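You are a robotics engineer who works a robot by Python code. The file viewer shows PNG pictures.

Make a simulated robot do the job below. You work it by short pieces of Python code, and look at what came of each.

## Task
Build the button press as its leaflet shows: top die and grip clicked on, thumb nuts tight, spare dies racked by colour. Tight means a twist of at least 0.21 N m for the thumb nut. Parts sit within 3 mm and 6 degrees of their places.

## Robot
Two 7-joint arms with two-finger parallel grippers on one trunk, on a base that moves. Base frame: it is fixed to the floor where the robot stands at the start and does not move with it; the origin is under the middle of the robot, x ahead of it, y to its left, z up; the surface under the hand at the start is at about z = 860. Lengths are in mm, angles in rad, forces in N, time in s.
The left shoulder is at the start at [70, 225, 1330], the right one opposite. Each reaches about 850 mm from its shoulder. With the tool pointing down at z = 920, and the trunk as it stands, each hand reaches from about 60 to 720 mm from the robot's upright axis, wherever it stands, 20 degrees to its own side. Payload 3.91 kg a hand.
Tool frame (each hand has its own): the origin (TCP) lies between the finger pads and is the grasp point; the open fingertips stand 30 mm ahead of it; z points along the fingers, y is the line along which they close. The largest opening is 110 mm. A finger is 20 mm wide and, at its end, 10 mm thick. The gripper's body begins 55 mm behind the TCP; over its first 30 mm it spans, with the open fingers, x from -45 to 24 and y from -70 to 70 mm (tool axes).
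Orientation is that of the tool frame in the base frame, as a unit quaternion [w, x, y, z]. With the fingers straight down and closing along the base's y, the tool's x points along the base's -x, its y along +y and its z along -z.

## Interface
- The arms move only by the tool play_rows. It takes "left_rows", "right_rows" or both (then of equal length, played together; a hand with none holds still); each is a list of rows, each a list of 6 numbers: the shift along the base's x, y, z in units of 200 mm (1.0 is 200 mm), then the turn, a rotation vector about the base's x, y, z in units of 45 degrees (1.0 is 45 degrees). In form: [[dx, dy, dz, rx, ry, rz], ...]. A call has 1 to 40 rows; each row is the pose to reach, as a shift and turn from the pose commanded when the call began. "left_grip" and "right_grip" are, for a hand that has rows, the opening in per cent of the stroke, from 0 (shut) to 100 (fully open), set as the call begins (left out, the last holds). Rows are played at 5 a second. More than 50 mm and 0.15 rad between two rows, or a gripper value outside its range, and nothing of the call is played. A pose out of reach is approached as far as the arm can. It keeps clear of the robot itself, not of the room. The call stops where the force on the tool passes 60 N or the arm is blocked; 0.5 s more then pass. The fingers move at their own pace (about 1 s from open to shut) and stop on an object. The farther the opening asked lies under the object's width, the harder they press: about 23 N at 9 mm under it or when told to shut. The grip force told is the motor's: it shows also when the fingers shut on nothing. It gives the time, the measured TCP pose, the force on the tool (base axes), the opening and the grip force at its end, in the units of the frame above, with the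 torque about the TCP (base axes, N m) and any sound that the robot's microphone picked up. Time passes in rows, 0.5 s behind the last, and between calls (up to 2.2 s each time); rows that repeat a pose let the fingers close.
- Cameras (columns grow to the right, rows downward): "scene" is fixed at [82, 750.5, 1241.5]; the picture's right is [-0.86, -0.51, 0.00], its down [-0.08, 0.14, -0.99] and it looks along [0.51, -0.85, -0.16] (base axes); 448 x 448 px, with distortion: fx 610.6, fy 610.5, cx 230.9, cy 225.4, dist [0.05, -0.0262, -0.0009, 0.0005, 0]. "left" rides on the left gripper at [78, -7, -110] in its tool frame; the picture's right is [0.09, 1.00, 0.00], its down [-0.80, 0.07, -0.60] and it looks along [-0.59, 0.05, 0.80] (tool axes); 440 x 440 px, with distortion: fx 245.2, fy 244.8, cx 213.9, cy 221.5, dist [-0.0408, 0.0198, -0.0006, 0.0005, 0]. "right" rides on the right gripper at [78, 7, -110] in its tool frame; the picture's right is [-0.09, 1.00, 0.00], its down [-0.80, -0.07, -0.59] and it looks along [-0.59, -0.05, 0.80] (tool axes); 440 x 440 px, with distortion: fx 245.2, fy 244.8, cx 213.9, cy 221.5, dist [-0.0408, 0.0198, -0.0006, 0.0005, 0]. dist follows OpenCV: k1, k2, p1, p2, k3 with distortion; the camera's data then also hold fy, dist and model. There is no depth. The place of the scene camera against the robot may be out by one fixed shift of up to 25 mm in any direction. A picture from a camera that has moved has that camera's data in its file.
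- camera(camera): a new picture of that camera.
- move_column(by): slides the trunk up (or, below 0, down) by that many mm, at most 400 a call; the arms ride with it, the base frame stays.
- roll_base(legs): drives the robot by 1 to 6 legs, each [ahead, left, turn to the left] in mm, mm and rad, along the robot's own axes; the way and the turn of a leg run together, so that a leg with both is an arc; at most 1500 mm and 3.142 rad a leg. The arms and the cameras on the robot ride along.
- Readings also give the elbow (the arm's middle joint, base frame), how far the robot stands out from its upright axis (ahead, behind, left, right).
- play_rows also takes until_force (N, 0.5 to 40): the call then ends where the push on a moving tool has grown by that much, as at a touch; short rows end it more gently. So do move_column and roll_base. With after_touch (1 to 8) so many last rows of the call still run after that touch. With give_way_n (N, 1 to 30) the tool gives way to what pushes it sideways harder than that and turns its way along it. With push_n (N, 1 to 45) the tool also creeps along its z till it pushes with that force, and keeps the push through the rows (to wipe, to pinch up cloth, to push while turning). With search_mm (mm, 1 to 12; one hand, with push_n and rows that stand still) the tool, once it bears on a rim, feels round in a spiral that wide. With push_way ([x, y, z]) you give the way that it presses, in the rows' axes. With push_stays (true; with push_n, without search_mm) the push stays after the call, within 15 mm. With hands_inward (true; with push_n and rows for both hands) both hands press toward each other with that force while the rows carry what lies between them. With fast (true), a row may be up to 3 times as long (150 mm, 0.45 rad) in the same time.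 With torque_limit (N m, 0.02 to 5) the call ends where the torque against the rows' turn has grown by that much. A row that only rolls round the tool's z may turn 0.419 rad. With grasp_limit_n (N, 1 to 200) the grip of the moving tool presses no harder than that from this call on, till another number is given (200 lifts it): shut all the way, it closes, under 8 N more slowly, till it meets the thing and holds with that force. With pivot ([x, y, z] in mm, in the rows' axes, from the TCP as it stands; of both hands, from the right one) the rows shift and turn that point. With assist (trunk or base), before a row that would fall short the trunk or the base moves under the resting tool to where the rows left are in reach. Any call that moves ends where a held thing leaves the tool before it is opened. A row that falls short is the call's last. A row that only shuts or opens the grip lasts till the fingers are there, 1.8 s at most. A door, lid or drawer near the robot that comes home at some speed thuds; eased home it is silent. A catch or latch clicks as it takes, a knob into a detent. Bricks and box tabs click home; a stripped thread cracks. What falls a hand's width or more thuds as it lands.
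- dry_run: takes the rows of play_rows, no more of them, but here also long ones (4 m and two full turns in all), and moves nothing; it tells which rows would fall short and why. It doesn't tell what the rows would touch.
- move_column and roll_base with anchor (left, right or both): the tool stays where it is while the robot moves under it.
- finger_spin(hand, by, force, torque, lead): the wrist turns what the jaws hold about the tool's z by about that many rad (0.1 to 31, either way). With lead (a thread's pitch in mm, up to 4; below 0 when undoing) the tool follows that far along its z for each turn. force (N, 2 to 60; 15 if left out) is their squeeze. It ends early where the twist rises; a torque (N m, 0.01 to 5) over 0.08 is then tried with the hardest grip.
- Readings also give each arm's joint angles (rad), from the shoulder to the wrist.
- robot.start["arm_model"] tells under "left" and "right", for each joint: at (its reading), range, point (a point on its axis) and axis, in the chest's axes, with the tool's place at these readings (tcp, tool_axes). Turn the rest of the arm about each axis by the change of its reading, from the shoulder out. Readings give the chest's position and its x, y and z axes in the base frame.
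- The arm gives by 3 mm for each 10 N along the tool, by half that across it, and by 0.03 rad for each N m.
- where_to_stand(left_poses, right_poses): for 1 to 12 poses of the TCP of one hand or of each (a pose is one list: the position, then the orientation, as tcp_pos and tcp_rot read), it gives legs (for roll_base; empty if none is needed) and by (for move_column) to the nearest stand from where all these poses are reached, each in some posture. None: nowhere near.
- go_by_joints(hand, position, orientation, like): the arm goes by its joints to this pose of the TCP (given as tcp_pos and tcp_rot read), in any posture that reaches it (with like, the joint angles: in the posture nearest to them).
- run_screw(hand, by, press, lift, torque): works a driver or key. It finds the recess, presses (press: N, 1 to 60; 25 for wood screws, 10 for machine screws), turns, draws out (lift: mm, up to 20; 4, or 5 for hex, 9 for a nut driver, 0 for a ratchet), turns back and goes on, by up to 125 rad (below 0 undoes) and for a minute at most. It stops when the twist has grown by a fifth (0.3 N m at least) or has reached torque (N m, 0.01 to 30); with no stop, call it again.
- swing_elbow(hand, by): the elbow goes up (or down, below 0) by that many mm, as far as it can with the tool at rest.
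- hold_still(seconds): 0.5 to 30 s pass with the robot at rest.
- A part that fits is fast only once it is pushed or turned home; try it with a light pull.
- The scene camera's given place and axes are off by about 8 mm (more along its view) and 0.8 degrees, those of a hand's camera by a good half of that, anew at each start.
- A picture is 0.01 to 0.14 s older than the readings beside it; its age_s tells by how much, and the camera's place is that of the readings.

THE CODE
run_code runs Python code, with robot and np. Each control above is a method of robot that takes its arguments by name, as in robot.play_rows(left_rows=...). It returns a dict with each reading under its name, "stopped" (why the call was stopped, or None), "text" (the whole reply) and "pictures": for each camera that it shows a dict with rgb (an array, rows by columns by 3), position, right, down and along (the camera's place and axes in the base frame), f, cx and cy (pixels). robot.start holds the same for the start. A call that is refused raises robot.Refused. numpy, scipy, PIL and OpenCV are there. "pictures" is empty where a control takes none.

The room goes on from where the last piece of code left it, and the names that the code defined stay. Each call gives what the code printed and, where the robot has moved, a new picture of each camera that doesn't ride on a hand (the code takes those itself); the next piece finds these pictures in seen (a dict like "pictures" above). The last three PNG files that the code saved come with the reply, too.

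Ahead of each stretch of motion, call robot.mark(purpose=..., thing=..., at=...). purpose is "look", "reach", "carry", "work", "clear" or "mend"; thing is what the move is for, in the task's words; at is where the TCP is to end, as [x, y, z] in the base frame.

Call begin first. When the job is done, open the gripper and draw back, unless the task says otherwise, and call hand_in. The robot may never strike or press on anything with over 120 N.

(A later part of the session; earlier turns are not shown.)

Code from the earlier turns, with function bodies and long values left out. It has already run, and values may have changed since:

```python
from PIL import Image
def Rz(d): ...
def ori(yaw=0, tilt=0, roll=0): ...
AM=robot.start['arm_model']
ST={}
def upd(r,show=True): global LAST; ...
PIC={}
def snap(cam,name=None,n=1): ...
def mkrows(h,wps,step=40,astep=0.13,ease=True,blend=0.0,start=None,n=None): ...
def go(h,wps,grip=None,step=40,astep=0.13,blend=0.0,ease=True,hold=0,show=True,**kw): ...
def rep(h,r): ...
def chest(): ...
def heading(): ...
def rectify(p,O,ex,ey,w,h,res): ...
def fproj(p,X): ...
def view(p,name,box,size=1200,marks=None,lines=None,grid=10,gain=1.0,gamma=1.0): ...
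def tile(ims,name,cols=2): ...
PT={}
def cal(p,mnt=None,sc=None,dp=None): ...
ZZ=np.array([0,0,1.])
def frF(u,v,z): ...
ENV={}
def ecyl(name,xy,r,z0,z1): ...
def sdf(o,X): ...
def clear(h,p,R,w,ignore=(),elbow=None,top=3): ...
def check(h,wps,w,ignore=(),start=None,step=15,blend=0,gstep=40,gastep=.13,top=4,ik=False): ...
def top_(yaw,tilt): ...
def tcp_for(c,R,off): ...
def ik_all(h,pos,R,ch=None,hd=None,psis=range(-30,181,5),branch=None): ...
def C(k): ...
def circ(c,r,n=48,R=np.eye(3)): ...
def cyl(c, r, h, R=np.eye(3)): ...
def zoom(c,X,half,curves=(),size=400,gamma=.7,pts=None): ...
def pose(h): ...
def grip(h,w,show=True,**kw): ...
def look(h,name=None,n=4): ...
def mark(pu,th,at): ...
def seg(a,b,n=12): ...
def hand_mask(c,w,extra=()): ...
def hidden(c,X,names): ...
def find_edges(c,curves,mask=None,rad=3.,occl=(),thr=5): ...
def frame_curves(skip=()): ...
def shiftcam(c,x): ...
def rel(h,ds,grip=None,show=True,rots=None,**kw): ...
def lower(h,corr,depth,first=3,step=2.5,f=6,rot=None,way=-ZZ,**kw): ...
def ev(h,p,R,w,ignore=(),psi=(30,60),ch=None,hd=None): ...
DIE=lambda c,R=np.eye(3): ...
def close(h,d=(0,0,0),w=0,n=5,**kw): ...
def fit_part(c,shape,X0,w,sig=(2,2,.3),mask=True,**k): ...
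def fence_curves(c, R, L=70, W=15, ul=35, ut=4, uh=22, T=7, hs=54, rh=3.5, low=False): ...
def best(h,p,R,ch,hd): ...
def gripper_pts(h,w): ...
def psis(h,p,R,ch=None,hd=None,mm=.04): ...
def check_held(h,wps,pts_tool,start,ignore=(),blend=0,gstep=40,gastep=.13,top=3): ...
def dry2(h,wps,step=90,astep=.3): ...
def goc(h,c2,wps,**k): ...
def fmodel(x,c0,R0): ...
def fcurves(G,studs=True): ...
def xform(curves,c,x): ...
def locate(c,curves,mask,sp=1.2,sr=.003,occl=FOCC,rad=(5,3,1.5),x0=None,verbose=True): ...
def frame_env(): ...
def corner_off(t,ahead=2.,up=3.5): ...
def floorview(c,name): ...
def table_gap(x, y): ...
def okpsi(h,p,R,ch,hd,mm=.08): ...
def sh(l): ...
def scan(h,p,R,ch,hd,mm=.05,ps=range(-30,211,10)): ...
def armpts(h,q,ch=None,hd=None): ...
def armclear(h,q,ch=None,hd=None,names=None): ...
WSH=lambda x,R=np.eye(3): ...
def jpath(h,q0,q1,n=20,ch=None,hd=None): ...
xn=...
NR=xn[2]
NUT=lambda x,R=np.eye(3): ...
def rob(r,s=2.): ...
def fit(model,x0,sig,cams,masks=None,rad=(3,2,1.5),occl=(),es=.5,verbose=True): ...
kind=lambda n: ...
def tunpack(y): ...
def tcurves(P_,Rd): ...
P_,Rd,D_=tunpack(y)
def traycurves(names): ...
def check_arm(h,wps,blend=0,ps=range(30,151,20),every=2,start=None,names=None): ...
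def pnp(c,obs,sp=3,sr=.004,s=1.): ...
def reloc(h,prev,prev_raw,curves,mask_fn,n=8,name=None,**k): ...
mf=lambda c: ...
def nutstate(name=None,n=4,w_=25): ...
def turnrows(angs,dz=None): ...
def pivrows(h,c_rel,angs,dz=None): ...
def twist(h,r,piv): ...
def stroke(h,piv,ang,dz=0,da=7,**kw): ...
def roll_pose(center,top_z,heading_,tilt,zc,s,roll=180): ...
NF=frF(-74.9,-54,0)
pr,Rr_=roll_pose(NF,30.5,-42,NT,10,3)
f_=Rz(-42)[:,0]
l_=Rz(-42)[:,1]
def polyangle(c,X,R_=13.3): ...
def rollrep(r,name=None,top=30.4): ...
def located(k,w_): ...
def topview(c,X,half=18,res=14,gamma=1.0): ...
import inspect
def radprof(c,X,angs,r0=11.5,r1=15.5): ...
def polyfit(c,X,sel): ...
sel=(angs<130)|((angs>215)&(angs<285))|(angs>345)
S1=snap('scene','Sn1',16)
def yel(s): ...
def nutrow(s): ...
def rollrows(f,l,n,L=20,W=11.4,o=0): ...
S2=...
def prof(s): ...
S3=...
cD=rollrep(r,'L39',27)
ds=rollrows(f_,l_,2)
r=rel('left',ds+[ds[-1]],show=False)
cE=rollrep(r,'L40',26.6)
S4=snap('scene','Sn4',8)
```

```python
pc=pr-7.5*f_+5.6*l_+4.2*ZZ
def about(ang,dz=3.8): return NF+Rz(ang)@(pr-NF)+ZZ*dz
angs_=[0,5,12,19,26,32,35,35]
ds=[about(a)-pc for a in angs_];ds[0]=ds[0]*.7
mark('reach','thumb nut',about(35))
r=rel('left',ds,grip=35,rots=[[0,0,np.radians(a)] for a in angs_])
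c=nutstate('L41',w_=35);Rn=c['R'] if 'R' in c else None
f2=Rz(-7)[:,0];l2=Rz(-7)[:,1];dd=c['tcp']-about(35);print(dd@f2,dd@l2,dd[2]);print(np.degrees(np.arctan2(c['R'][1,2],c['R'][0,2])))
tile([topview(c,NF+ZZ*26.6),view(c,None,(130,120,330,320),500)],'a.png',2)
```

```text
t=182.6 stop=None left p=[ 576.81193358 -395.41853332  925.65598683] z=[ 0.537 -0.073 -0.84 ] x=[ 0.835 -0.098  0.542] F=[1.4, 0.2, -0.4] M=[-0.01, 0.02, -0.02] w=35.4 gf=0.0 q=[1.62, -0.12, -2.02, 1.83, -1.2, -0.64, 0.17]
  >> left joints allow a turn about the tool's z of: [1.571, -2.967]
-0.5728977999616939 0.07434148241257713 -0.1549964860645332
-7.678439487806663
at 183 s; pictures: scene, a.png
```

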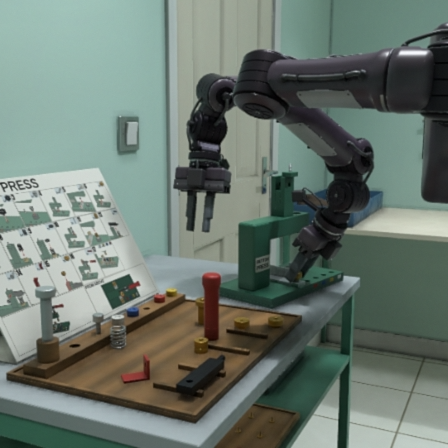

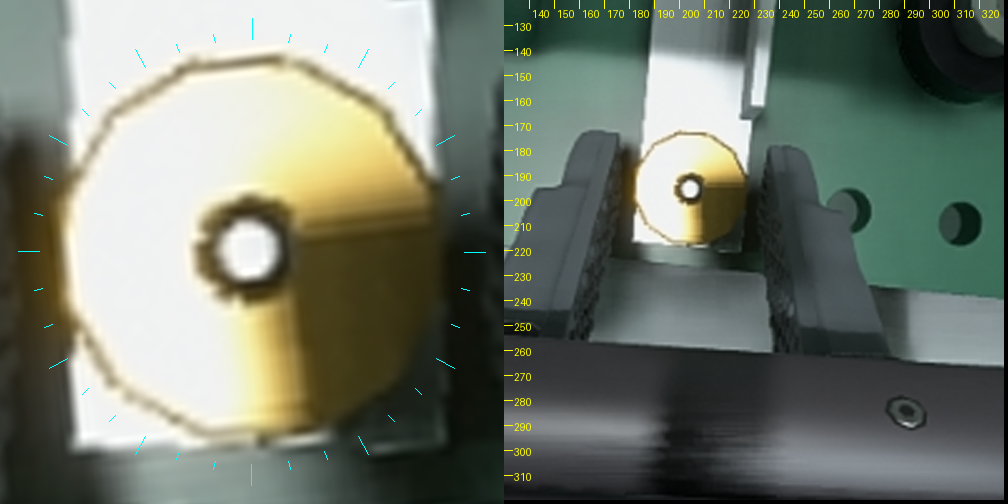

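```python
mark('work','thumb nut',about(0))
r=close('left',n=4);piv=NF+ZZ*22-c['tcp'];piv[2]=0;print(piv,'twist0',twist('left',r,piv))
r=stroke('left',piv,-42,0,da=3,torque_limit=0.3)
r2=robot.hold_still(seconds=0.5);upd(r2,False);p,R=pose('left');hd=np.degrees(np.arctan2(R[1,2],R[0,2]));print(hd,r2['left_ft_force'],r2['left_moment'],twist('left',r2,Rz(hd+7.7)@piv),r2['left_gripper_width'])
```

```text
t=184.0 stop=None left p=[ 575.7543901  -395.29274829  924.23065632] z=[ 0.542 -0.07  -0.837] x=[ 0.831 -0.102  0.547] F=[-0.5, -1.2, 0.3] M=[0.02, 0.06, -0.06] w=26.6 gf=22.9 q=[1.62, -0.12, -2.02, 1.83, -1.21, -0.64, 0.18]
  >> left joints allow a turn about the tool's z of: [1.571, -2.967]
[11.43039491 -1.47837579  0.        ] twist0 -0.045544338206042034
t=186.4 stop=stopped in row 6 (left hand): the torque grew by the amount asked; the commanded pose is now the measured one left p=[ 576.54396403 -392.26453005  925.57772382] z=[ 0.499 -0.21  -0.841] x=[ 0.776 -0.324  0.541] F=[0.1, -1.1, 0.7] M=[0.05, 0.0, -0.22] w=25.4 gf=22.7 q=[1.68, 0.0, -2.09, 1.93, -0.92, -0.64, -0.22]
  >> left joints allow a turn about the tool's z of: [1.745, -6.283]
  >> stopped in row 6 (left hand): the torque grew by the amount asked; the commanded pose is now the measured one
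twist -0.213
-22.710157018461025 [-0.3, 1.4, 1.5] [-0.03, 0.09, -0.09] -0.10360401732661433 25.4
at 187 s; pictures: scene
```

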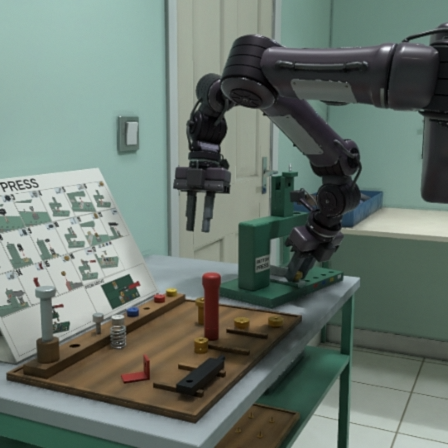

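```python
def tstep(h,piv,ang,n=2):
    angs=list(np.linspace(0,ang,n+1)[1:])+[ang]*2
    r=robot.play_rows(**{h+'_rows':turnrows(angs)},pivot=[float(v) for v in piv]);upd(r,False)
    p,R=pose(h);hd=np.degrees(np.arctan2(R[1,2],R[0,2]));tw=twist(h,r,Rz(ang)@piv)
    print('t',r['t'],r['stopped'],'hd %.1f'%hd,'F',r[h+'_ft_force'],'M',r[h+'_moment'],'w',r[h+'_gripper_width'],'twist %.3f'%tw);return tw
mark('work','thumb nut',about(0))
piv=Rz(-15)@piv
for k in range(3):
    tw=tstep('left',piv,-2.5);piv=Rz(-2.5)@piv
    if tw>0.29: break
```

```text
t 187.7 None hd -24.9 F [-1.4, -1.6, 0.3] M [-0.01, 0.04, 0.27] w 25.4 twist 0.294
at 188 s; pictures: scene
```

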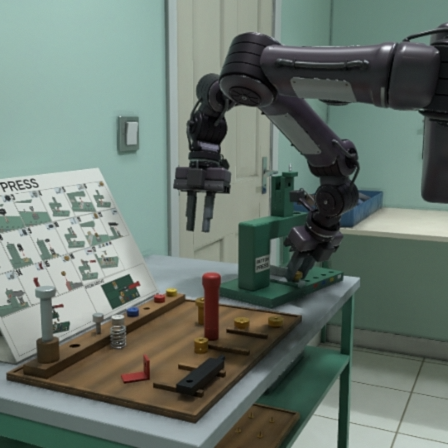

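```python
tw=tstep('left',piv,-1.5,1);piv=Rz(-1.5)@piv
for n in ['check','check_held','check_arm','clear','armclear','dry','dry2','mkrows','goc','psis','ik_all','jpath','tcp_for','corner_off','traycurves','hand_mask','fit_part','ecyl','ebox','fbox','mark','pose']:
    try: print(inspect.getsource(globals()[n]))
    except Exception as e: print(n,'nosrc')
print(list(ENV.keys()));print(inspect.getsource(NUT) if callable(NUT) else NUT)
```

```text
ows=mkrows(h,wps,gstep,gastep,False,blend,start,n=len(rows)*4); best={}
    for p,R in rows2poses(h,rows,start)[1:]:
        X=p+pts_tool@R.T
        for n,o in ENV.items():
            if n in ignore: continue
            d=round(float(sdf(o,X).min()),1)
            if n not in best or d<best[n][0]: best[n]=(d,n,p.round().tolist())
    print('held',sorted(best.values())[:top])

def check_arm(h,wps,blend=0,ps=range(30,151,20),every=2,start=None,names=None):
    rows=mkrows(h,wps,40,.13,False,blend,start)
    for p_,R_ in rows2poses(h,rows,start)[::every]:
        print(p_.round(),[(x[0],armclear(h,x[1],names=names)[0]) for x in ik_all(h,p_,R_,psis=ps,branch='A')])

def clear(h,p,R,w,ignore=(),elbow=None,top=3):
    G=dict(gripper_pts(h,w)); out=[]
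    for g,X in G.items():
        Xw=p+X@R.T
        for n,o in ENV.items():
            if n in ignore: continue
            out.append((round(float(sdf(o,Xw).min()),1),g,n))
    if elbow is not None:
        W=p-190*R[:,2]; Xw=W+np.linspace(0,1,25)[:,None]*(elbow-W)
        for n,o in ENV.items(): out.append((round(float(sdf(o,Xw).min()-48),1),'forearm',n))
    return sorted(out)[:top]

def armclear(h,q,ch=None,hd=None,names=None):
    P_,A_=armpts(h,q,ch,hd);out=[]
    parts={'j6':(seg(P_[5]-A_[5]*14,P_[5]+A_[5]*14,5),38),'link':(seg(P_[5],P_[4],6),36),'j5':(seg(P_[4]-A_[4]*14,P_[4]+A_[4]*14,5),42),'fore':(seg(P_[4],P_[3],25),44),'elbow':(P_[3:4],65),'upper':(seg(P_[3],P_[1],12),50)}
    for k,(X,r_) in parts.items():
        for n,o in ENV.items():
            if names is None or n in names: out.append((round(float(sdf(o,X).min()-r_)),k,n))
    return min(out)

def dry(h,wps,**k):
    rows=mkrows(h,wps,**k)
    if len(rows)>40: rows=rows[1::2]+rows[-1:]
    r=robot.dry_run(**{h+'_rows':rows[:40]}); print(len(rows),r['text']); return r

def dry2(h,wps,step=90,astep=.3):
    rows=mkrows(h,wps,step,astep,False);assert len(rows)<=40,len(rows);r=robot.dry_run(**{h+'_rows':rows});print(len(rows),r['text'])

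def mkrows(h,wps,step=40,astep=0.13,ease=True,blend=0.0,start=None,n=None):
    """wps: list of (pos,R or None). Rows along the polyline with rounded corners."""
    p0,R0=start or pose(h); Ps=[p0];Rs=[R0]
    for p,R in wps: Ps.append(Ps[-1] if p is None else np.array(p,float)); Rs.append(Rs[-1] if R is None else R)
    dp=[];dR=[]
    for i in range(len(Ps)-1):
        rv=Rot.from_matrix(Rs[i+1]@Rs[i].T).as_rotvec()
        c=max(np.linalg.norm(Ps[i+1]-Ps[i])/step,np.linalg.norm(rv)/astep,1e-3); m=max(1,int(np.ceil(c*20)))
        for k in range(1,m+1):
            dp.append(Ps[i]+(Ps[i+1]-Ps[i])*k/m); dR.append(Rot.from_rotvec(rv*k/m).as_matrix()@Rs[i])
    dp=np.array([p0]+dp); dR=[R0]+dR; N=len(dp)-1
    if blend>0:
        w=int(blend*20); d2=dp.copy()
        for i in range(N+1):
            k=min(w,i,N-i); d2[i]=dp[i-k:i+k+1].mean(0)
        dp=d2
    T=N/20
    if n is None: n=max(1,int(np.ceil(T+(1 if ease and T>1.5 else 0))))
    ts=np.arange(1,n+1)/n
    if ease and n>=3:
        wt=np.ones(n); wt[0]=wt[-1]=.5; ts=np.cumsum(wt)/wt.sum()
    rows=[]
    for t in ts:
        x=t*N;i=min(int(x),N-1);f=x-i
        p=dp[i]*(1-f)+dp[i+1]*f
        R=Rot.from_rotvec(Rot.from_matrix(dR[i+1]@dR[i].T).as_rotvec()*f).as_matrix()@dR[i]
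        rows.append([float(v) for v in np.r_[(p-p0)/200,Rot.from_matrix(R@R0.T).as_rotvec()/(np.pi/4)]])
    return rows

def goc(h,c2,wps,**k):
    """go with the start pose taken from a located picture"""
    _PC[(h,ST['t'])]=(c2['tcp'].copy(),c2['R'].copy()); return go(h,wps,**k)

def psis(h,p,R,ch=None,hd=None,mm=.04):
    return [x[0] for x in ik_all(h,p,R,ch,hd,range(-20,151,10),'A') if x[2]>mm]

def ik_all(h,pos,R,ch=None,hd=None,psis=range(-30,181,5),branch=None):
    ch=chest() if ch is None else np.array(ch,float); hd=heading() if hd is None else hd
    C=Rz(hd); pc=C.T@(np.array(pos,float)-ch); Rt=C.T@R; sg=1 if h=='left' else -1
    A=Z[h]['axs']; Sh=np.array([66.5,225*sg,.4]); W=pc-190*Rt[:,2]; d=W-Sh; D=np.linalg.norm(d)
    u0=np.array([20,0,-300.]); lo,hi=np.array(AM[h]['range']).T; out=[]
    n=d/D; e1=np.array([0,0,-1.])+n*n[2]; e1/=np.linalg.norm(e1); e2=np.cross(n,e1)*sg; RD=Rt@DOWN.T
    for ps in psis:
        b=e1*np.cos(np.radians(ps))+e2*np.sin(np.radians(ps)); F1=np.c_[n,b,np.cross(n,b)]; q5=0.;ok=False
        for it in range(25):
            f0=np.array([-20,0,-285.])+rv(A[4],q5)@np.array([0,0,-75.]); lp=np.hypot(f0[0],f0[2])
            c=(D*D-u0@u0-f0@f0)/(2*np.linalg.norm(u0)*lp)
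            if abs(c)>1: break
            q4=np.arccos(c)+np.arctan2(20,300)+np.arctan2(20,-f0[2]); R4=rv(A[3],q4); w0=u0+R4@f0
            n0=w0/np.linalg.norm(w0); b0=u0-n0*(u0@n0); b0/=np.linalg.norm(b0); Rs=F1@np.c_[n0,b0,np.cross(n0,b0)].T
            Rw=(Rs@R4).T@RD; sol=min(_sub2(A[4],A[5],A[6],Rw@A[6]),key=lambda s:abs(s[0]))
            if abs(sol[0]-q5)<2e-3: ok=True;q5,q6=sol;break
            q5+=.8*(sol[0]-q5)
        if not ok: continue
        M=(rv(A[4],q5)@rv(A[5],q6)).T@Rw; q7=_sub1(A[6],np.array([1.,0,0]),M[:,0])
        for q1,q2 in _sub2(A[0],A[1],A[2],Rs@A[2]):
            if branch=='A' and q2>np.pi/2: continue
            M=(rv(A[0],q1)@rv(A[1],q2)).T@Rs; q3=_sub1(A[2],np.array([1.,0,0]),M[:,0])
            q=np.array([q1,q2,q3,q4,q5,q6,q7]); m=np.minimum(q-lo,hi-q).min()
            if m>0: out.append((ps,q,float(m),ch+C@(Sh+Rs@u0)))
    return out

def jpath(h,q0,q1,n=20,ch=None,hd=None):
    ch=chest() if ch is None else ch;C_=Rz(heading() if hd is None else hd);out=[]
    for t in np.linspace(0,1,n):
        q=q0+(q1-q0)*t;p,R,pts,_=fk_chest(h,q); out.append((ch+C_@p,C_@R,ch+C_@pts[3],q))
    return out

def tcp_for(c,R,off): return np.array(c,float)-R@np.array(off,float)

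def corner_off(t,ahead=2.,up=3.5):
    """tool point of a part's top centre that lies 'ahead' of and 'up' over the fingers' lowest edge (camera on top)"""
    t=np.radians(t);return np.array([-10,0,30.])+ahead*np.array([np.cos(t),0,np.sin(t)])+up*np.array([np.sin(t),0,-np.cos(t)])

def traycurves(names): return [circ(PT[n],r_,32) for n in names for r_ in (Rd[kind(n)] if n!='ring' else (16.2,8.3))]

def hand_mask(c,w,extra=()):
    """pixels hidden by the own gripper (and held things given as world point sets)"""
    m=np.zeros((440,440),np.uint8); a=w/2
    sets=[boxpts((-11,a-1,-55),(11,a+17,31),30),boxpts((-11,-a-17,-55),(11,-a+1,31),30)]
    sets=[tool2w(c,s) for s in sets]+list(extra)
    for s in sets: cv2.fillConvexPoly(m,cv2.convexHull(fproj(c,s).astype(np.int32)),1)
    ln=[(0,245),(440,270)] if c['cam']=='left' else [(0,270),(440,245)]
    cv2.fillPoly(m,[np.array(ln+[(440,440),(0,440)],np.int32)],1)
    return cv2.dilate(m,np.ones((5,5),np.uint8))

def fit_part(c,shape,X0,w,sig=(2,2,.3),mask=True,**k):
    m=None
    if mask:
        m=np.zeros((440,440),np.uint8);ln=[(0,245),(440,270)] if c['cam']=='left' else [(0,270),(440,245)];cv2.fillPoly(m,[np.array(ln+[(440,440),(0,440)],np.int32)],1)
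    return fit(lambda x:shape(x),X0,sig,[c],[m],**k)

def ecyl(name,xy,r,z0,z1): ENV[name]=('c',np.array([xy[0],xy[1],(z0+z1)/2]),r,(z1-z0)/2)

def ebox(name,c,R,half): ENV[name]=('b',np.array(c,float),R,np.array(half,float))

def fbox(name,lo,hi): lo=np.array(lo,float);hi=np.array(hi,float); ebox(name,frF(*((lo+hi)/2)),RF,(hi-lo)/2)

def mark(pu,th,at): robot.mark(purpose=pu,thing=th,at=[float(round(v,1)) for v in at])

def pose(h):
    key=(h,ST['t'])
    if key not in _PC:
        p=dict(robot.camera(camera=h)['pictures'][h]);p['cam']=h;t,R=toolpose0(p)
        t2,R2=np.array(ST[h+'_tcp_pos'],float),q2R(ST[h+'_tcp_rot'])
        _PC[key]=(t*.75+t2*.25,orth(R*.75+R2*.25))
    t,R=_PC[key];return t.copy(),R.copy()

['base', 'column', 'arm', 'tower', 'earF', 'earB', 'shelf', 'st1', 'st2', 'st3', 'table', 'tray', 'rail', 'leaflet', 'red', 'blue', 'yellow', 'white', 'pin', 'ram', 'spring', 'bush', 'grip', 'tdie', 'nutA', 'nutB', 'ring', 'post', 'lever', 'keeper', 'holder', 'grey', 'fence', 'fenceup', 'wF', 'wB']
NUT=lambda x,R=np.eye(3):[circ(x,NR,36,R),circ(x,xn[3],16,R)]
at 188 s; pictures: scene
```

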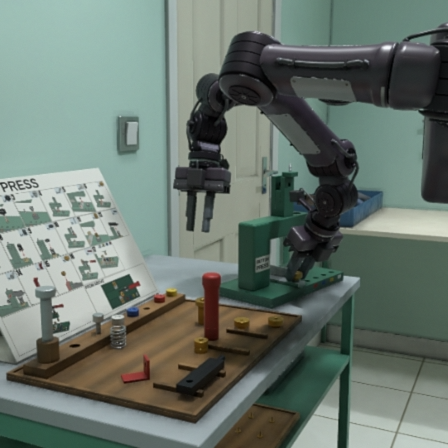

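```python
print(ST['t'],ST['left_ft_force'],ST['left_moment'],twist('left',ST,piv),ST['left_gripper_width'])
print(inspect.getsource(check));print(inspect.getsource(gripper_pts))
print(pose('left'),pose('right'),ST['left_joint angles'],ST['right_joint angles'])
print({k:np.round(v,1).tolist() for k,v in PT.items()},Rd,NR,xn)
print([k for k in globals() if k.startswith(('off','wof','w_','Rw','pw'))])
```

```text
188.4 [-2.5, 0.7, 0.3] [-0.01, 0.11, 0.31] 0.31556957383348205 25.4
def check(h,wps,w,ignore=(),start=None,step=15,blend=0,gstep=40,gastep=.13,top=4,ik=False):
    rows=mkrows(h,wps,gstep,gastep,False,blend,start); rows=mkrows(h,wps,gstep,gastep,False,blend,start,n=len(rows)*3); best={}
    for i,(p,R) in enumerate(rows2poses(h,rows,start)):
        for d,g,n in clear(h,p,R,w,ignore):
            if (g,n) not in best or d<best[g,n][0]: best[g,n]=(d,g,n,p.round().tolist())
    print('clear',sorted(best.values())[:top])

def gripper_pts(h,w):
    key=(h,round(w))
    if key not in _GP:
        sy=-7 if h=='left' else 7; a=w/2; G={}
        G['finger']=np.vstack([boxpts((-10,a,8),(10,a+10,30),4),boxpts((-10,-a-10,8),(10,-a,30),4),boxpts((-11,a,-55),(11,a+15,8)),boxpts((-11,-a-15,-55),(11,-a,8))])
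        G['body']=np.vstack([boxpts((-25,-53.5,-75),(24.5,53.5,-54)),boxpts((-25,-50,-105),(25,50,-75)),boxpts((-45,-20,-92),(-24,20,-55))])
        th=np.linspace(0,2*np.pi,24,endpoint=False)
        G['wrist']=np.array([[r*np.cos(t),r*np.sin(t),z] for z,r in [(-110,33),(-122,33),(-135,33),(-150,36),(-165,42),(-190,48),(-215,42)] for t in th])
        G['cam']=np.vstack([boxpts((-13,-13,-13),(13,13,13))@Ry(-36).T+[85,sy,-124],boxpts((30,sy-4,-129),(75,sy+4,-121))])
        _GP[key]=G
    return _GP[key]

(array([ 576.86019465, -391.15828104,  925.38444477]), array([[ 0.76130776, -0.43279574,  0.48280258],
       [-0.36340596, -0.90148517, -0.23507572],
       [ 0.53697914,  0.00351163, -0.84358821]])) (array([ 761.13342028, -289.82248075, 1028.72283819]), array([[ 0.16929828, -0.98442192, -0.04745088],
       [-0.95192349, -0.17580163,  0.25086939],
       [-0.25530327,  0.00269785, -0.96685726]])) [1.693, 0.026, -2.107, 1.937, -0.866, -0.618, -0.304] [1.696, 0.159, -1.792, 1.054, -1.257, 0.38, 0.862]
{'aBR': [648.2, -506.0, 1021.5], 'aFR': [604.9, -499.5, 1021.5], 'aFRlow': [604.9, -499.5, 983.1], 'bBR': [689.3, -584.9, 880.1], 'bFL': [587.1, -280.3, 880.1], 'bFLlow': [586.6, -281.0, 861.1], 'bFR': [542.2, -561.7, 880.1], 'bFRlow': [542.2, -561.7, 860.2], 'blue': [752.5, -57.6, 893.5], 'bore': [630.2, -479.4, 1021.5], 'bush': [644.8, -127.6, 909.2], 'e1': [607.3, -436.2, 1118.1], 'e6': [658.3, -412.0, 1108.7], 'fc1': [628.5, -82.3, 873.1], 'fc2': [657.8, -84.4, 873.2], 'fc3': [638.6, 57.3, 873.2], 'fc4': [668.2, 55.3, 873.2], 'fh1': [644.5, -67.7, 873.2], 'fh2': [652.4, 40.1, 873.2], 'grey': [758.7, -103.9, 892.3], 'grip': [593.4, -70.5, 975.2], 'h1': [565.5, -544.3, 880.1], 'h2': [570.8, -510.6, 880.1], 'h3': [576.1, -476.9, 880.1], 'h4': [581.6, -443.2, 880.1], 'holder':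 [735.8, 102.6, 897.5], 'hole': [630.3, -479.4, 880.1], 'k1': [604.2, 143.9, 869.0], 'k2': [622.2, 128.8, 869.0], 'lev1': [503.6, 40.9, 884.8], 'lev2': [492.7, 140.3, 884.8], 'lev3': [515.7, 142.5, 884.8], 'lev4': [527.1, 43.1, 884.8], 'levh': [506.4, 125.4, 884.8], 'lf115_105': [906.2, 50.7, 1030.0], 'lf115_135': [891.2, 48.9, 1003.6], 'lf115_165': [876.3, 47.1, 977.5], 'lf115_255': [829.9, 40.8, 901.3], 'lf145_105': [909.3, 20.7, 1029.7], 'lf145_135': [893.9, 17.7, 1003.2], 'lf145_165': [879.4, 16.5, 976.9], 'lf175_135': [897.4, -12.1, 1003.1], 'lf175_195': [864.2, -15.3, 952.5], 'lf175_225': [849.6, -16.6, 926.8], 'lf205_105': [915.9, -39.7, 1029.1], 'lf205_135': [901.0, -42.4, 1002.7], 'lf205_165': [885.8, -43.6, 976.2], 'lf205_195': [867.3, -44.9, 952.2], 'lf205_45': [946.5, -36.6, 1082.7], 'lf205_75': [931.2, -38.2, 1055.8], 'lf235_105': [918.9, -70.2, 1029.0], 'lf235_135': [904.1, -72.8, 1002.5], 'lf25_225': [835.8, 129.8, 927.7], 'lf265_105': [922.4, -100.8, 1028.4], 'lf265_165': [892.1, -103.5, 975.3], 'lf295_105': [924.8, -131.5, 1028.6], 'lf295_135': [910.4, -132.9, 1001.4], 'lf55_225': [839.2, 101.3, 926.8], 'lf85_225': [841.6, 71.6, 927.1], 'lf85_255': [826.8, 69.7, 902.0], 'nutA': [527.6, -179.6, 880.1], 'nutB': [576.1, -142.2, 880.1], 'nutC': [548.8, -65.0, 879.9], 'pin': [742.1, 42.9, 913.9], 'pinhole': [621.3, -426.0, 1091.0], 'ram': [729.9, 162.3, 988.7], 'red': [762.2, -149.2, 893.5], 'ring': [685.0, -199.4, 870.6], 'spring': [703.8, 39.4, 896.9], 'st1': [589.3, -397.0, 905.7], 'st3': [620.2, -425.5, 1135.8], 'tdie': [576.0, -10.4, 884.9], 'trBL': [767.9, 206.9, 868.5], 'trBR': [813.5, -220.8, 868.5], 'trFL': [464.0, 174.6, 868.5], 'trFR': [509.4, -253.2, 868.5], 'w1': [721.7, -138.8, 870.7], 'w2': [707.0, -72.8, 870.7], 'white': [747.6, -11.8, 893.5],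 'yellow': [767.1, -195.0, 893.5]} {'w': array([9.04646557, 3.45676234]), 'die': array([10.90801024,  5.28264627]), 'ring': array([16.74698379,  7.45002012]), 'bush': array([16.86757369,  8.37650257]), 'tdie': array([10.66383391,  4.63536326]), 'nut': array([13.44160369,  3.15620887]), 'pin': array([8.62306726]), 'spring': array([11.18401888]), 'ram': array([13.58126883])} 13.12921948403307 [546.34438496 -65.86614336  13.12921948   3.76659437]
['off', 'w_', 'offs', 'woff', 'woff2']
at 188 s; pictures: none, as the robot has not moved
```

```python
ecyl('nutF',NF,13.5,NF[2]+12,NF[2]+26.6)
def vis(h,p,R,X,names=('tower','earF','earB','shelf','arm')):
    cpos=p+R@np.array([78,-7 if h=='left' else 7,-110.]);S_=seg(cpos,X+ZZ*1.5,60)
    return min(float(sdf(ENV[n],S_).min()) for n in names)>0
def gpose(X,yaw,tilt,roll,depth,ahead=None):
    """part's top centre X; the fingers' lowest edge lies depth under it"""
    R=ori(yaw,tilt,roll);a=(10 if tilt==0 else 5) if ahead is None else ahead
    o=corner_off(tilt,a,depth)*([1,1,1] if roll==180 else[-1,1,1]);return tcp_for(X,R,o),R
for h in['left','right']:
  for roll in(0,180):
    for tilt in(0,15,30):
      out=[]
      for yaw in range(-100,121,15):
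        p,R=gpose(frF(0,0,148.2),yaw,tilt,roll,5.5);cl=clear(h,p,R,40,ignore=['arm'],top=1)[0][0]
        if cl<-3: continue
        ps=psis(h,p,R)
        if ps: out.append(f"{yaw}:{cl:.0f}{'v' if vis(h,p+ZZ*45,R,frF(0,0,141.2)) else '-'}[{ps[0]},{ps[-1]}]")
      print(h,roll,tilt,' '.join(out))
```

```text
left 0 0 
left 0 15 
left 0 30 5:-2v[20,40]
left 180 0 
left 180 15 
left 180 30 5:-2v[20,40]
right 0 0 -100:9v[120,140] -85:4v[120,140] -70:-2v[120,140] -55:-2v[120,140] -40:-2v[120,140] -25:-3v[130,140] 5:-3v[120,140] 20:-3v[120,140] 35:-3v[120,140] 50:-3v[120,140] 65:-1v[120,140]
right 0 15 35:-1v[100,130] 50:6v[100,130] 65:8v[100,120] 80:12v[100,120] 95:11v[100,130] 110:7v[110,130]
right 0 30 5:-2v[-20,50] 20:2v[-20,120] 35:4v[-20,110] 50:8v[80,110] 65:16v[80,110] 80:22v[80,110] 95:16v[90,120] 110:9v[100,120]
right 180 0 -40:-2v[120,140] -25:-3v[120,140] -10:-3v[120,140] 5:-3v[120,140] 20:-3v[120,140] 35:-3v[120,140] 50:-3v[120,140] 65:4v[120,140] 80:9v[120,140] 95:4v[120,140] 110:-2v[120,140]
right 180 15 35:-1v[100,130] 50:6v[100,130] 65:14v[100,120] 80:20v[100,120] 95:14v[100,130] 110:7v[110,130]
right 180 30 5:-2v[-20,130] 20:2v[-10,120] 35:4v[-20,110] 50:8v[80,110] 65:16v[80,110] 80:22v[80,110] 95:16v[90,120] 110:9v[100,120]
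at 188 s; pictures: none, as the robot has not moved
```

```python
print([l for l in LAST['text'].split('\n') if l.startswith(('trunk','chest','robot x','stands'))]);print(np.round(AM['left']['range'],2).tolist())
ch0=chest();print(ch0,heading())
for dz in(50,120,200):
  print('dz',dz)
  for roll in(0,):
    for tilt in(0,15,30):
      out=[]
      for yaw in range(-100,61,15):
        p,R=gpose(frF(0,0,148.2),yaw,tilt,roll,5.5);cl=clear('left',p,R,40,ignore=['arm'],top=1)[0][0]
        ps=psis('left',p,R,ch0+ZZ*dz)
        if ps: out.append(f"{yaw}:{cl:.0f}{'v' if vis('left',p+ZZ*45,R,frF(0,0,141.2)) else '-'}[{ps[0]},{ps[-1]}]")
      print('left',roll,tilt,' '.join(out))
```

```text
['trunk travel left (down, up): [-777.0, 163.0]', 'robot x, y, heading: [175.2, -344.4, 0.091]', 'stands out: [648.0, 265.0, 291.0, 329.0]', 'chest position: [182.6, -341.2, 1282.2]', 'chest axes: [[0.9962, 0.0874, -0.0045], [-0.0874, 0.9962, 0.0003], [0.0045, 0.0001, 1.0]]']
[[-1.15, 2.97], [-0.4, 2.57], [-2.57, 2.57], [0.03, 2.51], [-1.47, 1.47], [-2.01, 2.01], [-3.0, 3.0]]
[ 182.6 -341.2 1282.2] 5.213915935690491
dz 50
left 0 0 
left 0 15 -100:-5-[100,150] -85:-4-[90,150] -70:-4v[90,150] -55:-5v[10,150] -40:-6v[10,150] -25:-5v[10,140] -10:-3v[10,120] 5:-4v[20,20] 20:-4v[20,20]
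left 0 30 -100:-5-[70,150] -85:-5-[60,150] -70:-6v[60,150] -55:-11v[-10,150] -40:-11v[70,150] -25:-5v[10,130] -10:-4v[20,30] 5:-2v[20,40] 20:2v[30,40]
dz 120
left 0 0 
left 0 15 -100:-5-[80,140] -85:-4-[80,140] -70:-4v[70,140] -55:-5v[70,140] -40:-6v[80,140] -25:-5v[90,130] -10:-3v[10,120]
left 0 30 -100:-5-[60,140] -85:-5-[40,150] -70:-6v[0,150] -55:-11v[-10,150] -40:-11v[-10,140] -25:-5v[0,130] -10:-4v[10,100] 5:-2v[30,30] 20:2v[30,30] 35:4v[30,30]
dz 200
left 0 0 
left 0 15 -100:-5-[20,130] -85:-4-[10,140] -70:-4v[0,130] -55:-5v[0,130] -40:-6v[0,130] -25:-5v[0,120] -10:-3v[10,110] 5:-4v[40,90]
left 0 30 -100:-5-[0,140] -85:-5-[-10,140] -70:-6v[-10,140] -55:-11v[-20,140] -40:-11v[-20,140] -25:-5v[-10,130] -10:-4v[-10,110] 5:-2v[10,90]
at 188 s; pictures: none, as the robot has not moved
```

```python
for nm,ztop,w,dep in(('spring',180,30,12),('ram',195,33,9)):
  for roll in(0,180):
    for tilt in(30,40,50,65,90):
      out=[]
      for yaw in range(-40,41,8):
        p,R=gpose(frF(0,0,ztop),yaw,tilt,roll,dep,ahead=3 if tilt<80 else -8);cl=clear('left',p,R,w,top=1)[0]
        if cl[0]<0: continue
        ps=psis('left',p,R);ps2=psis('left',p+ZZ*(110 if nm=='ram' else 30),R)
        if ps and ps2: out.append(f"{yaw}:{cl[0]:.0f}[{ps[0]},{ps[-1]}][{ps2[0]},{ps2[-1]}]")
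      print(nm,roll,tilt,' '.join(out))
print([(x[0],x[1].round(2)) for x in ik_all('left',*pose('left'),psis=range(0,151,15),branch='A')])
```

```text
spring 0 30 0:3[20,30][140,140]
spring 0 40 -16:2[20,150][20,150] -8:4[20,140][20,150] 0:5[20,50][30,40]
spring 0 50 -16:2[30,140][20,150] -8:4[30,130][20,140] 0:5[30,70][30,60] 8:7[40,60][50,50]
spring 0 65 -16:2[-20,130][-10,0] -8:4[60,90][50,90] 0:7[50,90][50,90] 8:8[60,80][60,70]
spring 0 90 -16:2[-20,120][-20,120] -8:4[-20,110][-20,120] 0:7[-20,110][-10,110]
spring 180 30 0:3[20,130][130,140]
spring 180 40 -16:2[20,150][20,150] -8:4[20,140][20,150] 0:5[20,50][30,40]
spring 180 50 -16:2[30,140][20,150] -8:4[30,130][20,140] 0:5[30,70][30,60] 8:7[40,60][50,50]
spring 180 65 -16:2[-20,130][-10,0] -8:4[60,90][50,90] 0:7[50,90][50,90] 8:8[60,80][60,70]
spring 180 90 -16:2[-20,120][-20,120] -8:4[-20,110][-20,120] 0:7[-20,110][-10,110]
ram 0 30 
ram 0 40 -8:3[20,140][150,150] 0:3[20,50][140,150]
ram 0 50 -16:0[30,150][20,150] -8:3[20,130][30,150] 0:4[30,70][150,150]
ram 0 65 -16:0[-10,0][30,150] -8:3[50,90][40,80] 0:5[50,90][60,70]
ram 0 90 -16:0[-20,120][-20,130] -8:3[-20,120][0,120] 0:5[-20,110][90,100]
ram 180 30 -16:0[10,150][130,150] -8:3[20,150][140,150] 0:3[20,140][140,150]
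ram 180 40 -16:0[20,150][130,150] -8:3[20,140][140,150] 0:3[20,50][140,150]
ram 180 50 -16:0[30,150][20,150] -8:3[20,130][30,150] 0:4[30,70][150,150]
ram 180 65 -16:0[-10,0][30,150] -8:3[50,90][40,80] 0:5[50,90][60,70]
ram 180 90 -16:0[-20,120][-20,130] -8:3[-20,120][0,120] 0:5[-20,110][90,100]
[(0, array([ 0.05, -0.03, -1.04,  1.9 ,  1.08, -1.3 ,  2.52])), (15, array([ 0.16,  0.18, -1.04,  1.97,  0.31, -1.39, -2.91])), (30, array([ 0.38,  0.22, -0.96,  1.92, -0.94, -1.34, -1.68])), (45, array([ 0.61,  0.25, -1.12,  1.88, -1.2 , -1.22, -1.24])), (60, array([ 0.83,  0.27, -1.32,  1.87, -1.22, -1.09, -0.99])), (75, array([ 1.06,  0.26, -1.53,  1.88, -1.17, -0.96, -0.8 ])), (90, array([ 1.28,  0.22, -1.74,  1.89, -1.09, -0.83, -0.63])), (105, array([ 1.49,  0.14, -1.94,  1.91, -0.98, -0.72, -0.48])), (120, array([ 1.69,  0.03, -2.11,  1.93, -0.85, -0.61, -0.32])), (135, array([ 1.87, -0.12, -2.26,  1.94, -0.71, -0.52, -0.16])), (150, array([ 2.04, -0.28, -2.38,  1.95, -0.55, -0.44, -0.  ]))]
at 188 s; pictures: none, as the robot has not moved
```

```python
NB=frF(-75.1,54,0)
for tilt in(14,18,21,25,30):
    out=[]
    for yaw in range(150,201,5):
        p,R=gpose(NB+ZZ*30.5,yaw,tilt,0,7.5,ahead=3);cl=min(clear('right',p+ZZ*dz,R,33,ignore=['st2','wB'],top=1)[0] for dz in(0,-8,15))
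        sols=[x for x in ik_all('right',p,R,psis=range(100,151,5),branch='A') if x[2]>.02]
        if sols: out.append(f"{yaw}:{cl[0]:.0f}{cl[1][0]}{cl[2][:2]}[{sols[0][0]}({armclear('right',sols[0][1])[0]}),{sols[-1][0]}({armclear('right',sols[-1][1])[0]})]")
    print(tilt,' '.join(out))
for nm in('nutA','nutB'):
    out=[]
    for yaw in range(10,111,10):
        p,R=gpose(PT[nm],yaw,21,0,7.5,ahead=3);cl=clear('right',p,R,40,ignore=[nm,'tray'],top=1)[0];ps=psis('right',p,R)
        if ps: out.append(f"{yaw}:{cl[0]:.0f}{cl[2]}[{ps[0]},{ps[-1]}]")
    print(nm,' '.join(out))
view(cal(PIC['L22']),'a.png',(0,0,440,300),1320,grid=20)
```

```text
14 150:-3bar[110(36),145(41)] 155:-2bar[110(38),145(42)] 160:-1bar[110(39),145(42)] 165:0bar[115(40),150(39)] 170:2bar[115(40),150(39)] 175:1bar[120(40),150(40)] 180:-1bar[120(40),150(41)] 185:-2bar[120(39),150(42)] 190:-3bar[120(38),150(42)] 195:-3bar[125(38),150(41)] 200:-4bar[125(37),150(40)]
18 150:-1ffe[110(49),145(44)] 155:-1ffe[115(51),145(45)] 160:1ffe[115(52),150(42)] 165:2ffe[120(53),150(43)] 170:4ffe[120(54),150(44)] 175:6ffe[125(54),150(45)] 180:6bar[125(53),150(47)] 185:5bar[130(53),150(49)] 190:4bar[130(52),150(52)] 195:3bar[130(51),150(54)] 200:2bar[135(50),150(52)]
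21 150:-1ffe[115(59),145(47)] 155:-0ffe[115(61),145(49)] 160:1ffe[120(63),150(46)] 165:3ffe[125(64),150(47)] 170:4ffe[125(64),150(49)] 175:6ffe[130(64),150(51)] 180:8ffe[135(64),150(54)] 185:8ffe[135(63),150(58)] 190:8ffe[140(63),150(62)] 195:8bar[140(61),150(62)] 200:6bar[140(60),150(61)]
25 150:-1ffe[120(72),145(53)] 155:0ffe[125(74),150(50)] 160:2ffe[130(74),150(52)] 165:3ffe[135(73),150(55)] 170:5ffe[135(71),150(59)] 175:6ffe[140(67),150(65)] 180:8ffe[145(64),150(64)] 185:8ffe[150(61),150(61)] 190:8ffe[150(58),150(58)]
30 150:-0ffe[130(77),145(62)] 155:1ffe[135(74),150(60)] 160:2ffe[140(70),150(65)] 165:4ffe[150(67),150(67)]
nutA 10:13table[10,120] 20:13table[10,30] 30:13table[10,110] 40:13table[70,130] 50:13table[60,140] 60:13table[0,150] 70:13table[50,150] 80:13table[-10,150] 90:13table[-20,150] 100:13table[-20,150] 110:13table[-20,150]
nutB 10:13table[20,20] 20:13table[80,110] 30:13table[0,130] 40:13table[0,140] 50:13table[-10,140] 60:13table[-10,140] 70:13table[-10,150] 80:13table[0,150] 90:13table[50,150] 100:13table[60,150] 110:13table[60,150]
at 188 s; pictures: a.png
```

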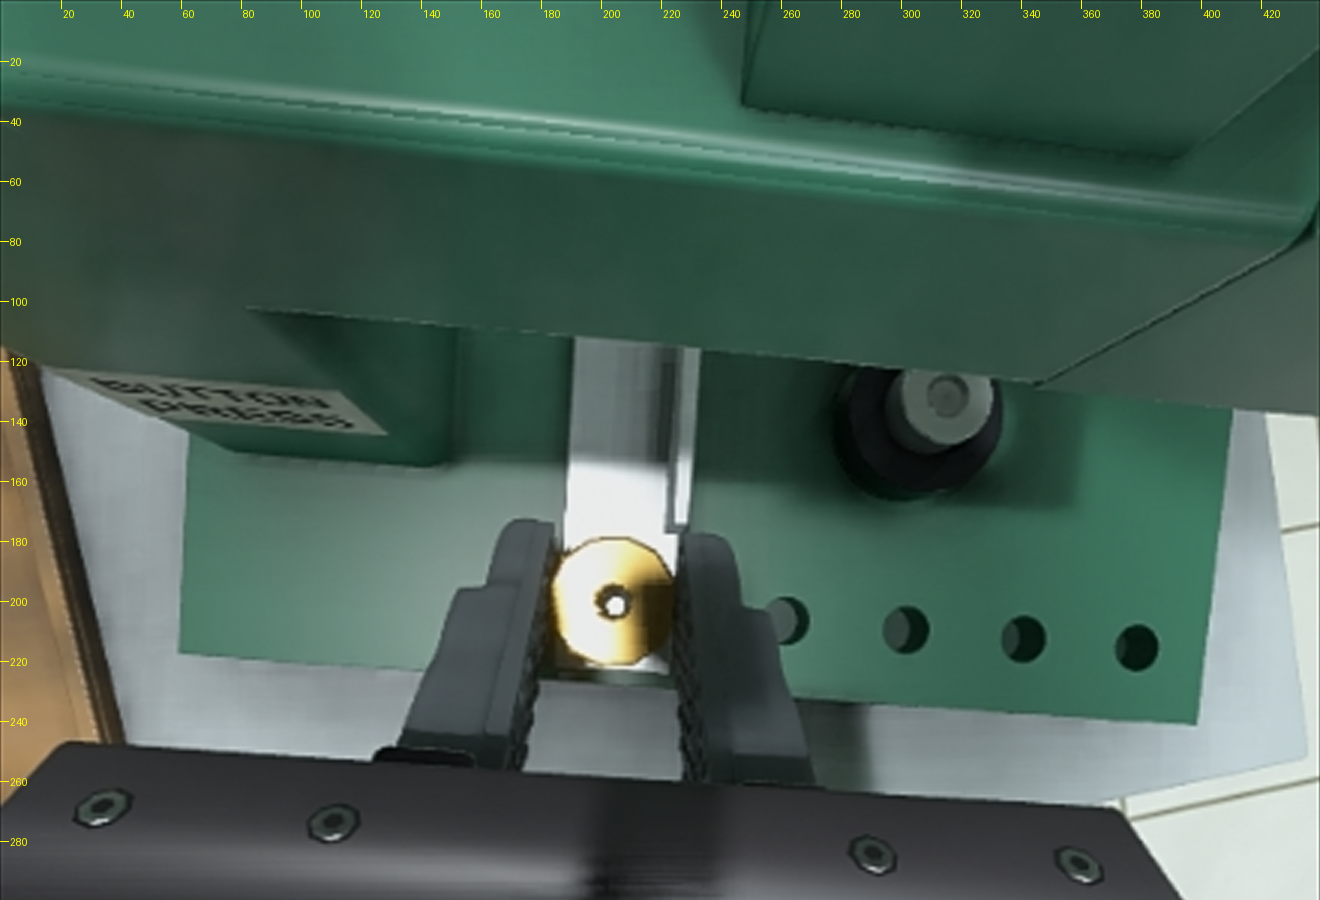

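```python
best=[]
for k,p in PIC.items():
    try:
        c=cal(p)
        if c['cam']=='scene': continue
        X=np.array([PT['nutA'],PT['nutB']]);uv=fproj(c,X);d=np.linalg.norm(X-c['position'],axis=1)
        if (uv>10).all() and (uv[:,0]<430).all() and (uv[:,1]<245).all() and ((X-c['position'])@c['along']>0).all(): best.append((d.max().round(),k))
    except Exception as e: pass
print(sorted(best))
ims=[]
for d,k in sorted(best)[:2]:
    ims.append(Image.fromarray(rectify(cal(PIC[k]),np.array([660,-40,872.]),np.array([0,-1.,0]),np.array([-1.,0,0]),200,180,4)))
tile(ims,'a.png',2)
```

```text
[(np.float64(195.0), 'g_nutC'), (np.float64(207.0), 'L21'), (np.float64(540.0), 'R0')]
at 188 s; pictures: a.png
```

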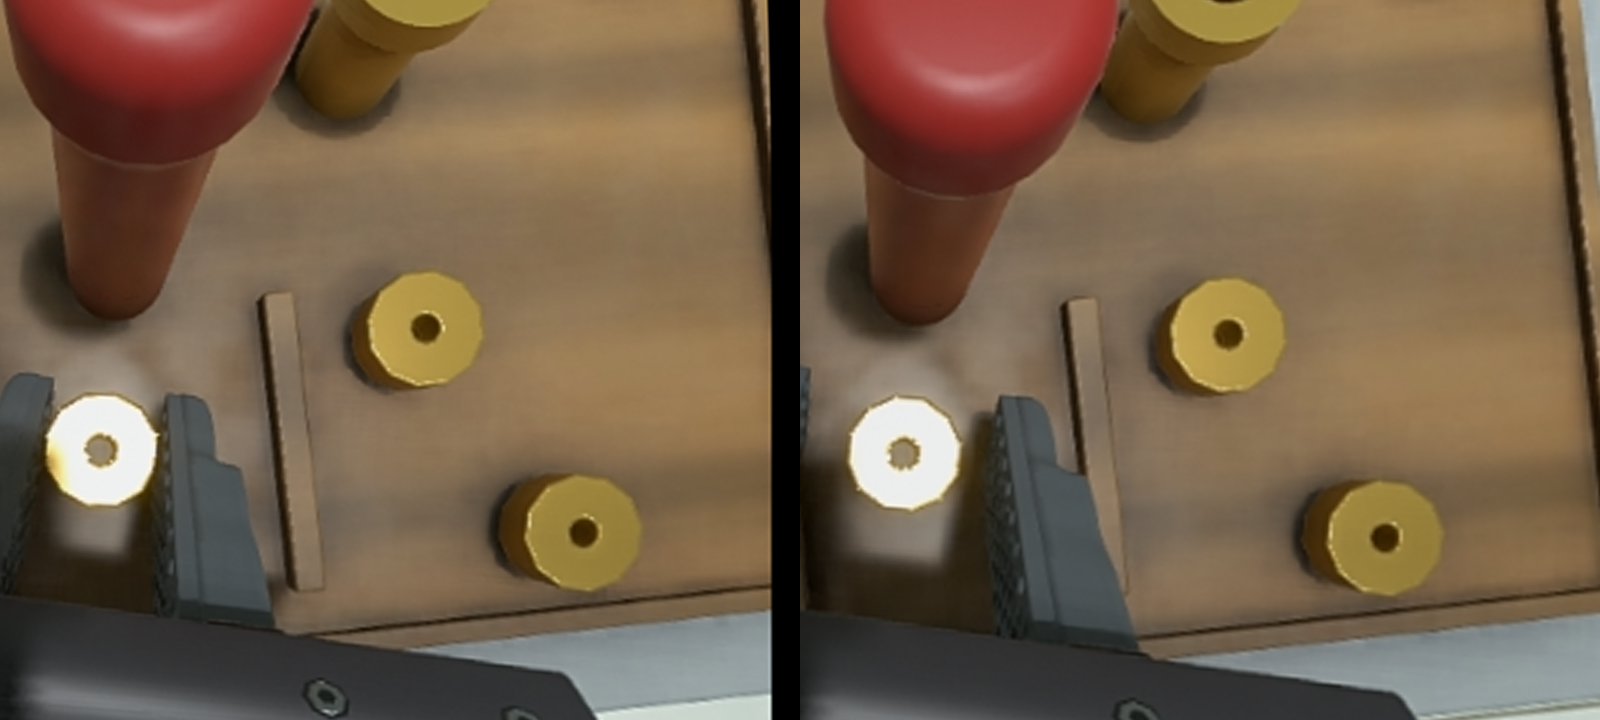

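```python
def rows2(wL,wR,dL=0,dR=0,kL={},kR={}):
    a=[[0.]*6]*dL+mkrows('left',wL,**kL);b=[[0.]*6]*dR+mkrows('right',wR,**kR);n=max(len(a),len(b))
    return a+[a[-1]]*(n-len(a)),b+[b[-1]]*(n-len(b))
def go2(a,b,gL=None,gR=None,**kw):
    k={}
    if gL is not None: k['left_grip']=gL/1.1
    if gR is not None: k['right_grip']=gR/1.1
    r=robot.play_rows(left_rows=a,right_rows=b,**k,**kw);upd(r,False);rep('left',r);rep('right',r);return r
p,R=pose('left')
wL=[(p-R[:,2]*25+ZZ*10,R),(p-R[:,2]*75+ZZ*15,R),([500,-200,1060],top_(-15,42)),([560,30,1050],top_(12,50))]
pg,Rg=gpose(PT['nutB'],92,21,0,7.5,ahead=3);ph=pg+ZZ*45-Rg[:,2]*10
wR=[([650,-210,1010],Rg),(ph,Rg)]
check('left',wL,36,ignore=['nutF','wF','fence','st1'],blend=.6);check('right',wR,42,blend=1)
a,b=rows2(wL,wR,3,12,dict(blend=.6),dict(blend=1));print(len(a));print(robot.dry_run(left_rows=a,right_rows=b)['text'])
```

```text
clear [(20.6, 'finger', 'fenceup', [572.0, -389.0, 937.0]), (25.1, 'finger', 'base', [572.0, -389.0, 937.0]), (27.2, 'cam', 'shelf', [572.0, -389.0, 937.0]), (35.1, 'finger', 'column', [567.0, -386.0, 949.0])]
clear [(26.7, 'finger', 'arm', [733.0, -270.0, 1024.0]), (26.7, 'finger', 'column', [733.0, -270.0, 1024.0]), (30.8, 'finger', 'bush', [576.0, -150.0, 958.0]), (31.1, 'cam', 'arm', [609.0, -176.0, 981.0])]
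20
left hand would fall short: row 9, 10, 11, 12, 13, 14, 15, 16, 17, 18, 19, 20 (row 9: joint 4, 5 at its end (1 is at the shoulder); short by 17.0 mm and 0.017 rad; another posture of the arm reaches the last pose; with assist the robot looks for a place from which the rows are in reach)
at 188 s; pictures: scene
```

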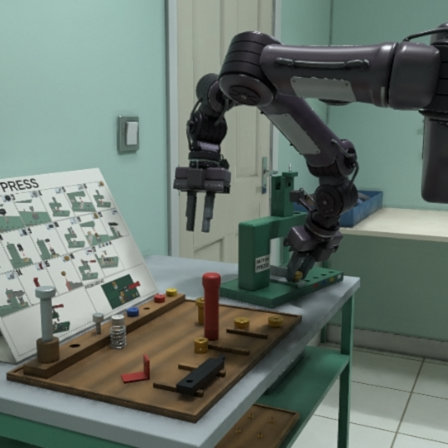

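```python
for mid,end in [(([575,-200,1040],top_(-18,33)),([650,40,1040],top_(15,45))),(([585,-200,1040],top_(-25,33)),([660,40,1030],top_(5,45))),(([600,-200,1040],top_(-25,33)),([680,40,1030],top_(15,50)))]:
    wL=[(p-R[:,2]*25+ZZ*10,R),(p-R[:,2]*50+ZZ*25,R),mid,end]
    check('left',wL,36,ignore=['nutF','wF','fence','st1'],blend=.6)
    a,b=rows2(wL,wR,3,14,dict(blend=.6),dict(blend=1));print(len(a));print(robot.dry_run(left_rows=a,right_rows=b)['text'])
```

```text
clear [(20.5, 'finger', 'fenceup', [572.0, -389.0, 937.0]), (25.0, 'finger', 'base', [572.0, -389.0, 937.0]), (27.2, 'cam', 'shelf', [572.0, -389.0, 937.0]), (34.9, 'finger', 'column', [568.0, -387.0, 949.0])]
22
every row is in reach
clear [(20.6, 'finger', 'fenceup', [572.0, -389.0, 937.0]), (25.1, 'finger', 'base', [572.0, -389.0, 937.0]), (27.2, 'cam', 'shelf', [572.0, -389.0, 937.0]), (34.9, 'finger', 'column', [568.0, -387.0, 950.0])]
22
every row is in reach
clear [(20.6, 'finger', 'fenceup', [572.0, -389.0, 938.0]), (25.2, 'finger', 'base', [572.0, -389.0, 938.0]), (27.2, 'cam', 'shelf', [572.0, -389.0, 938.0]), (31.8, 'finger', 'arm', [571.0, -312.0, 1011.0])]
22
every row is in reach
at 188 s; pictures: scene
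```

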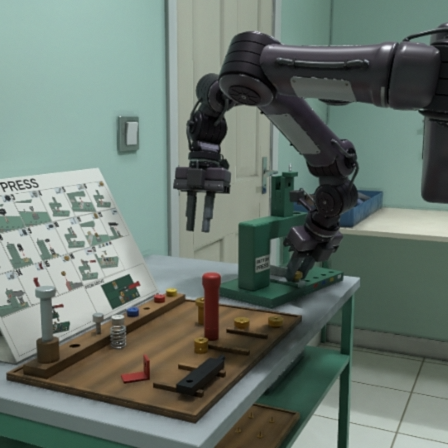

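```python
wL=[(p-R[:,2]*25+ZZ*10,R),(p-R[:,2]*50+ZZ*25,R),([575,-200,1040],top_(-18,33)),([650,40,1040],top_(15,45))]
mark('clear','thumb nut',[650,40,1040])
rows=[[0.]*6]*4+mkrows('left',wL,blend=.6);r=robot.play_rows(left_rows=rows,left_grip=36/1.1);upd(r,False);rep('left',r)
if r['stopped'] is None:
    mark('reach','thumb nut',ph);r=go('right',wR,grip=42,blend=1)
cL=look('left','L42');c=look('right','R10',8)
tile([view(cL,None,(0,0,440,300),880,grid=20),view(c,None,(0,0,440,300),880,grid=20,lines=[fproj(c,k) for k in traycurves(['nutB','bush','tdie','grip'] if 'grip' in Rd else ['nutB','bush','tdie'])])],'a.png')
```

```text
t=193.6 stop=None left p=[ 651.58634136   37.18468637 1040.56788072] z=[ 0.69   0.174 -0.702] x=[0.681 0.173 0.712] F=[0.5, -1.0, 0.5] M=[-0.02, 0.0, 0.02] w=36.3 gf=0.0 q=[1.92, 1.47, -2.11, 2.22, -0.79, -0.66, -0.92]
  >> left joints allow a turn about the tool's z of: [2.094, -3.84]
t=195.7 stop=None right p=[ 575.41325911 -149.96063378  957.42988553] z=[-0.009  0.359 -0.933] x=[ 0.032 -0.933 -0.359] F=[-0.7, 0.6, 0.6] M=[-0.01, 0.04, 0.02] w=41.8 gf=0.1 q=[1.44, 0.06, -1.68, 1.53, -1.08, -0.1, 1.48]
  >> right joints allow a turn about the tool's z of: [1.745, -4.014]
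at 196 s; pictures: scene, a.png
```

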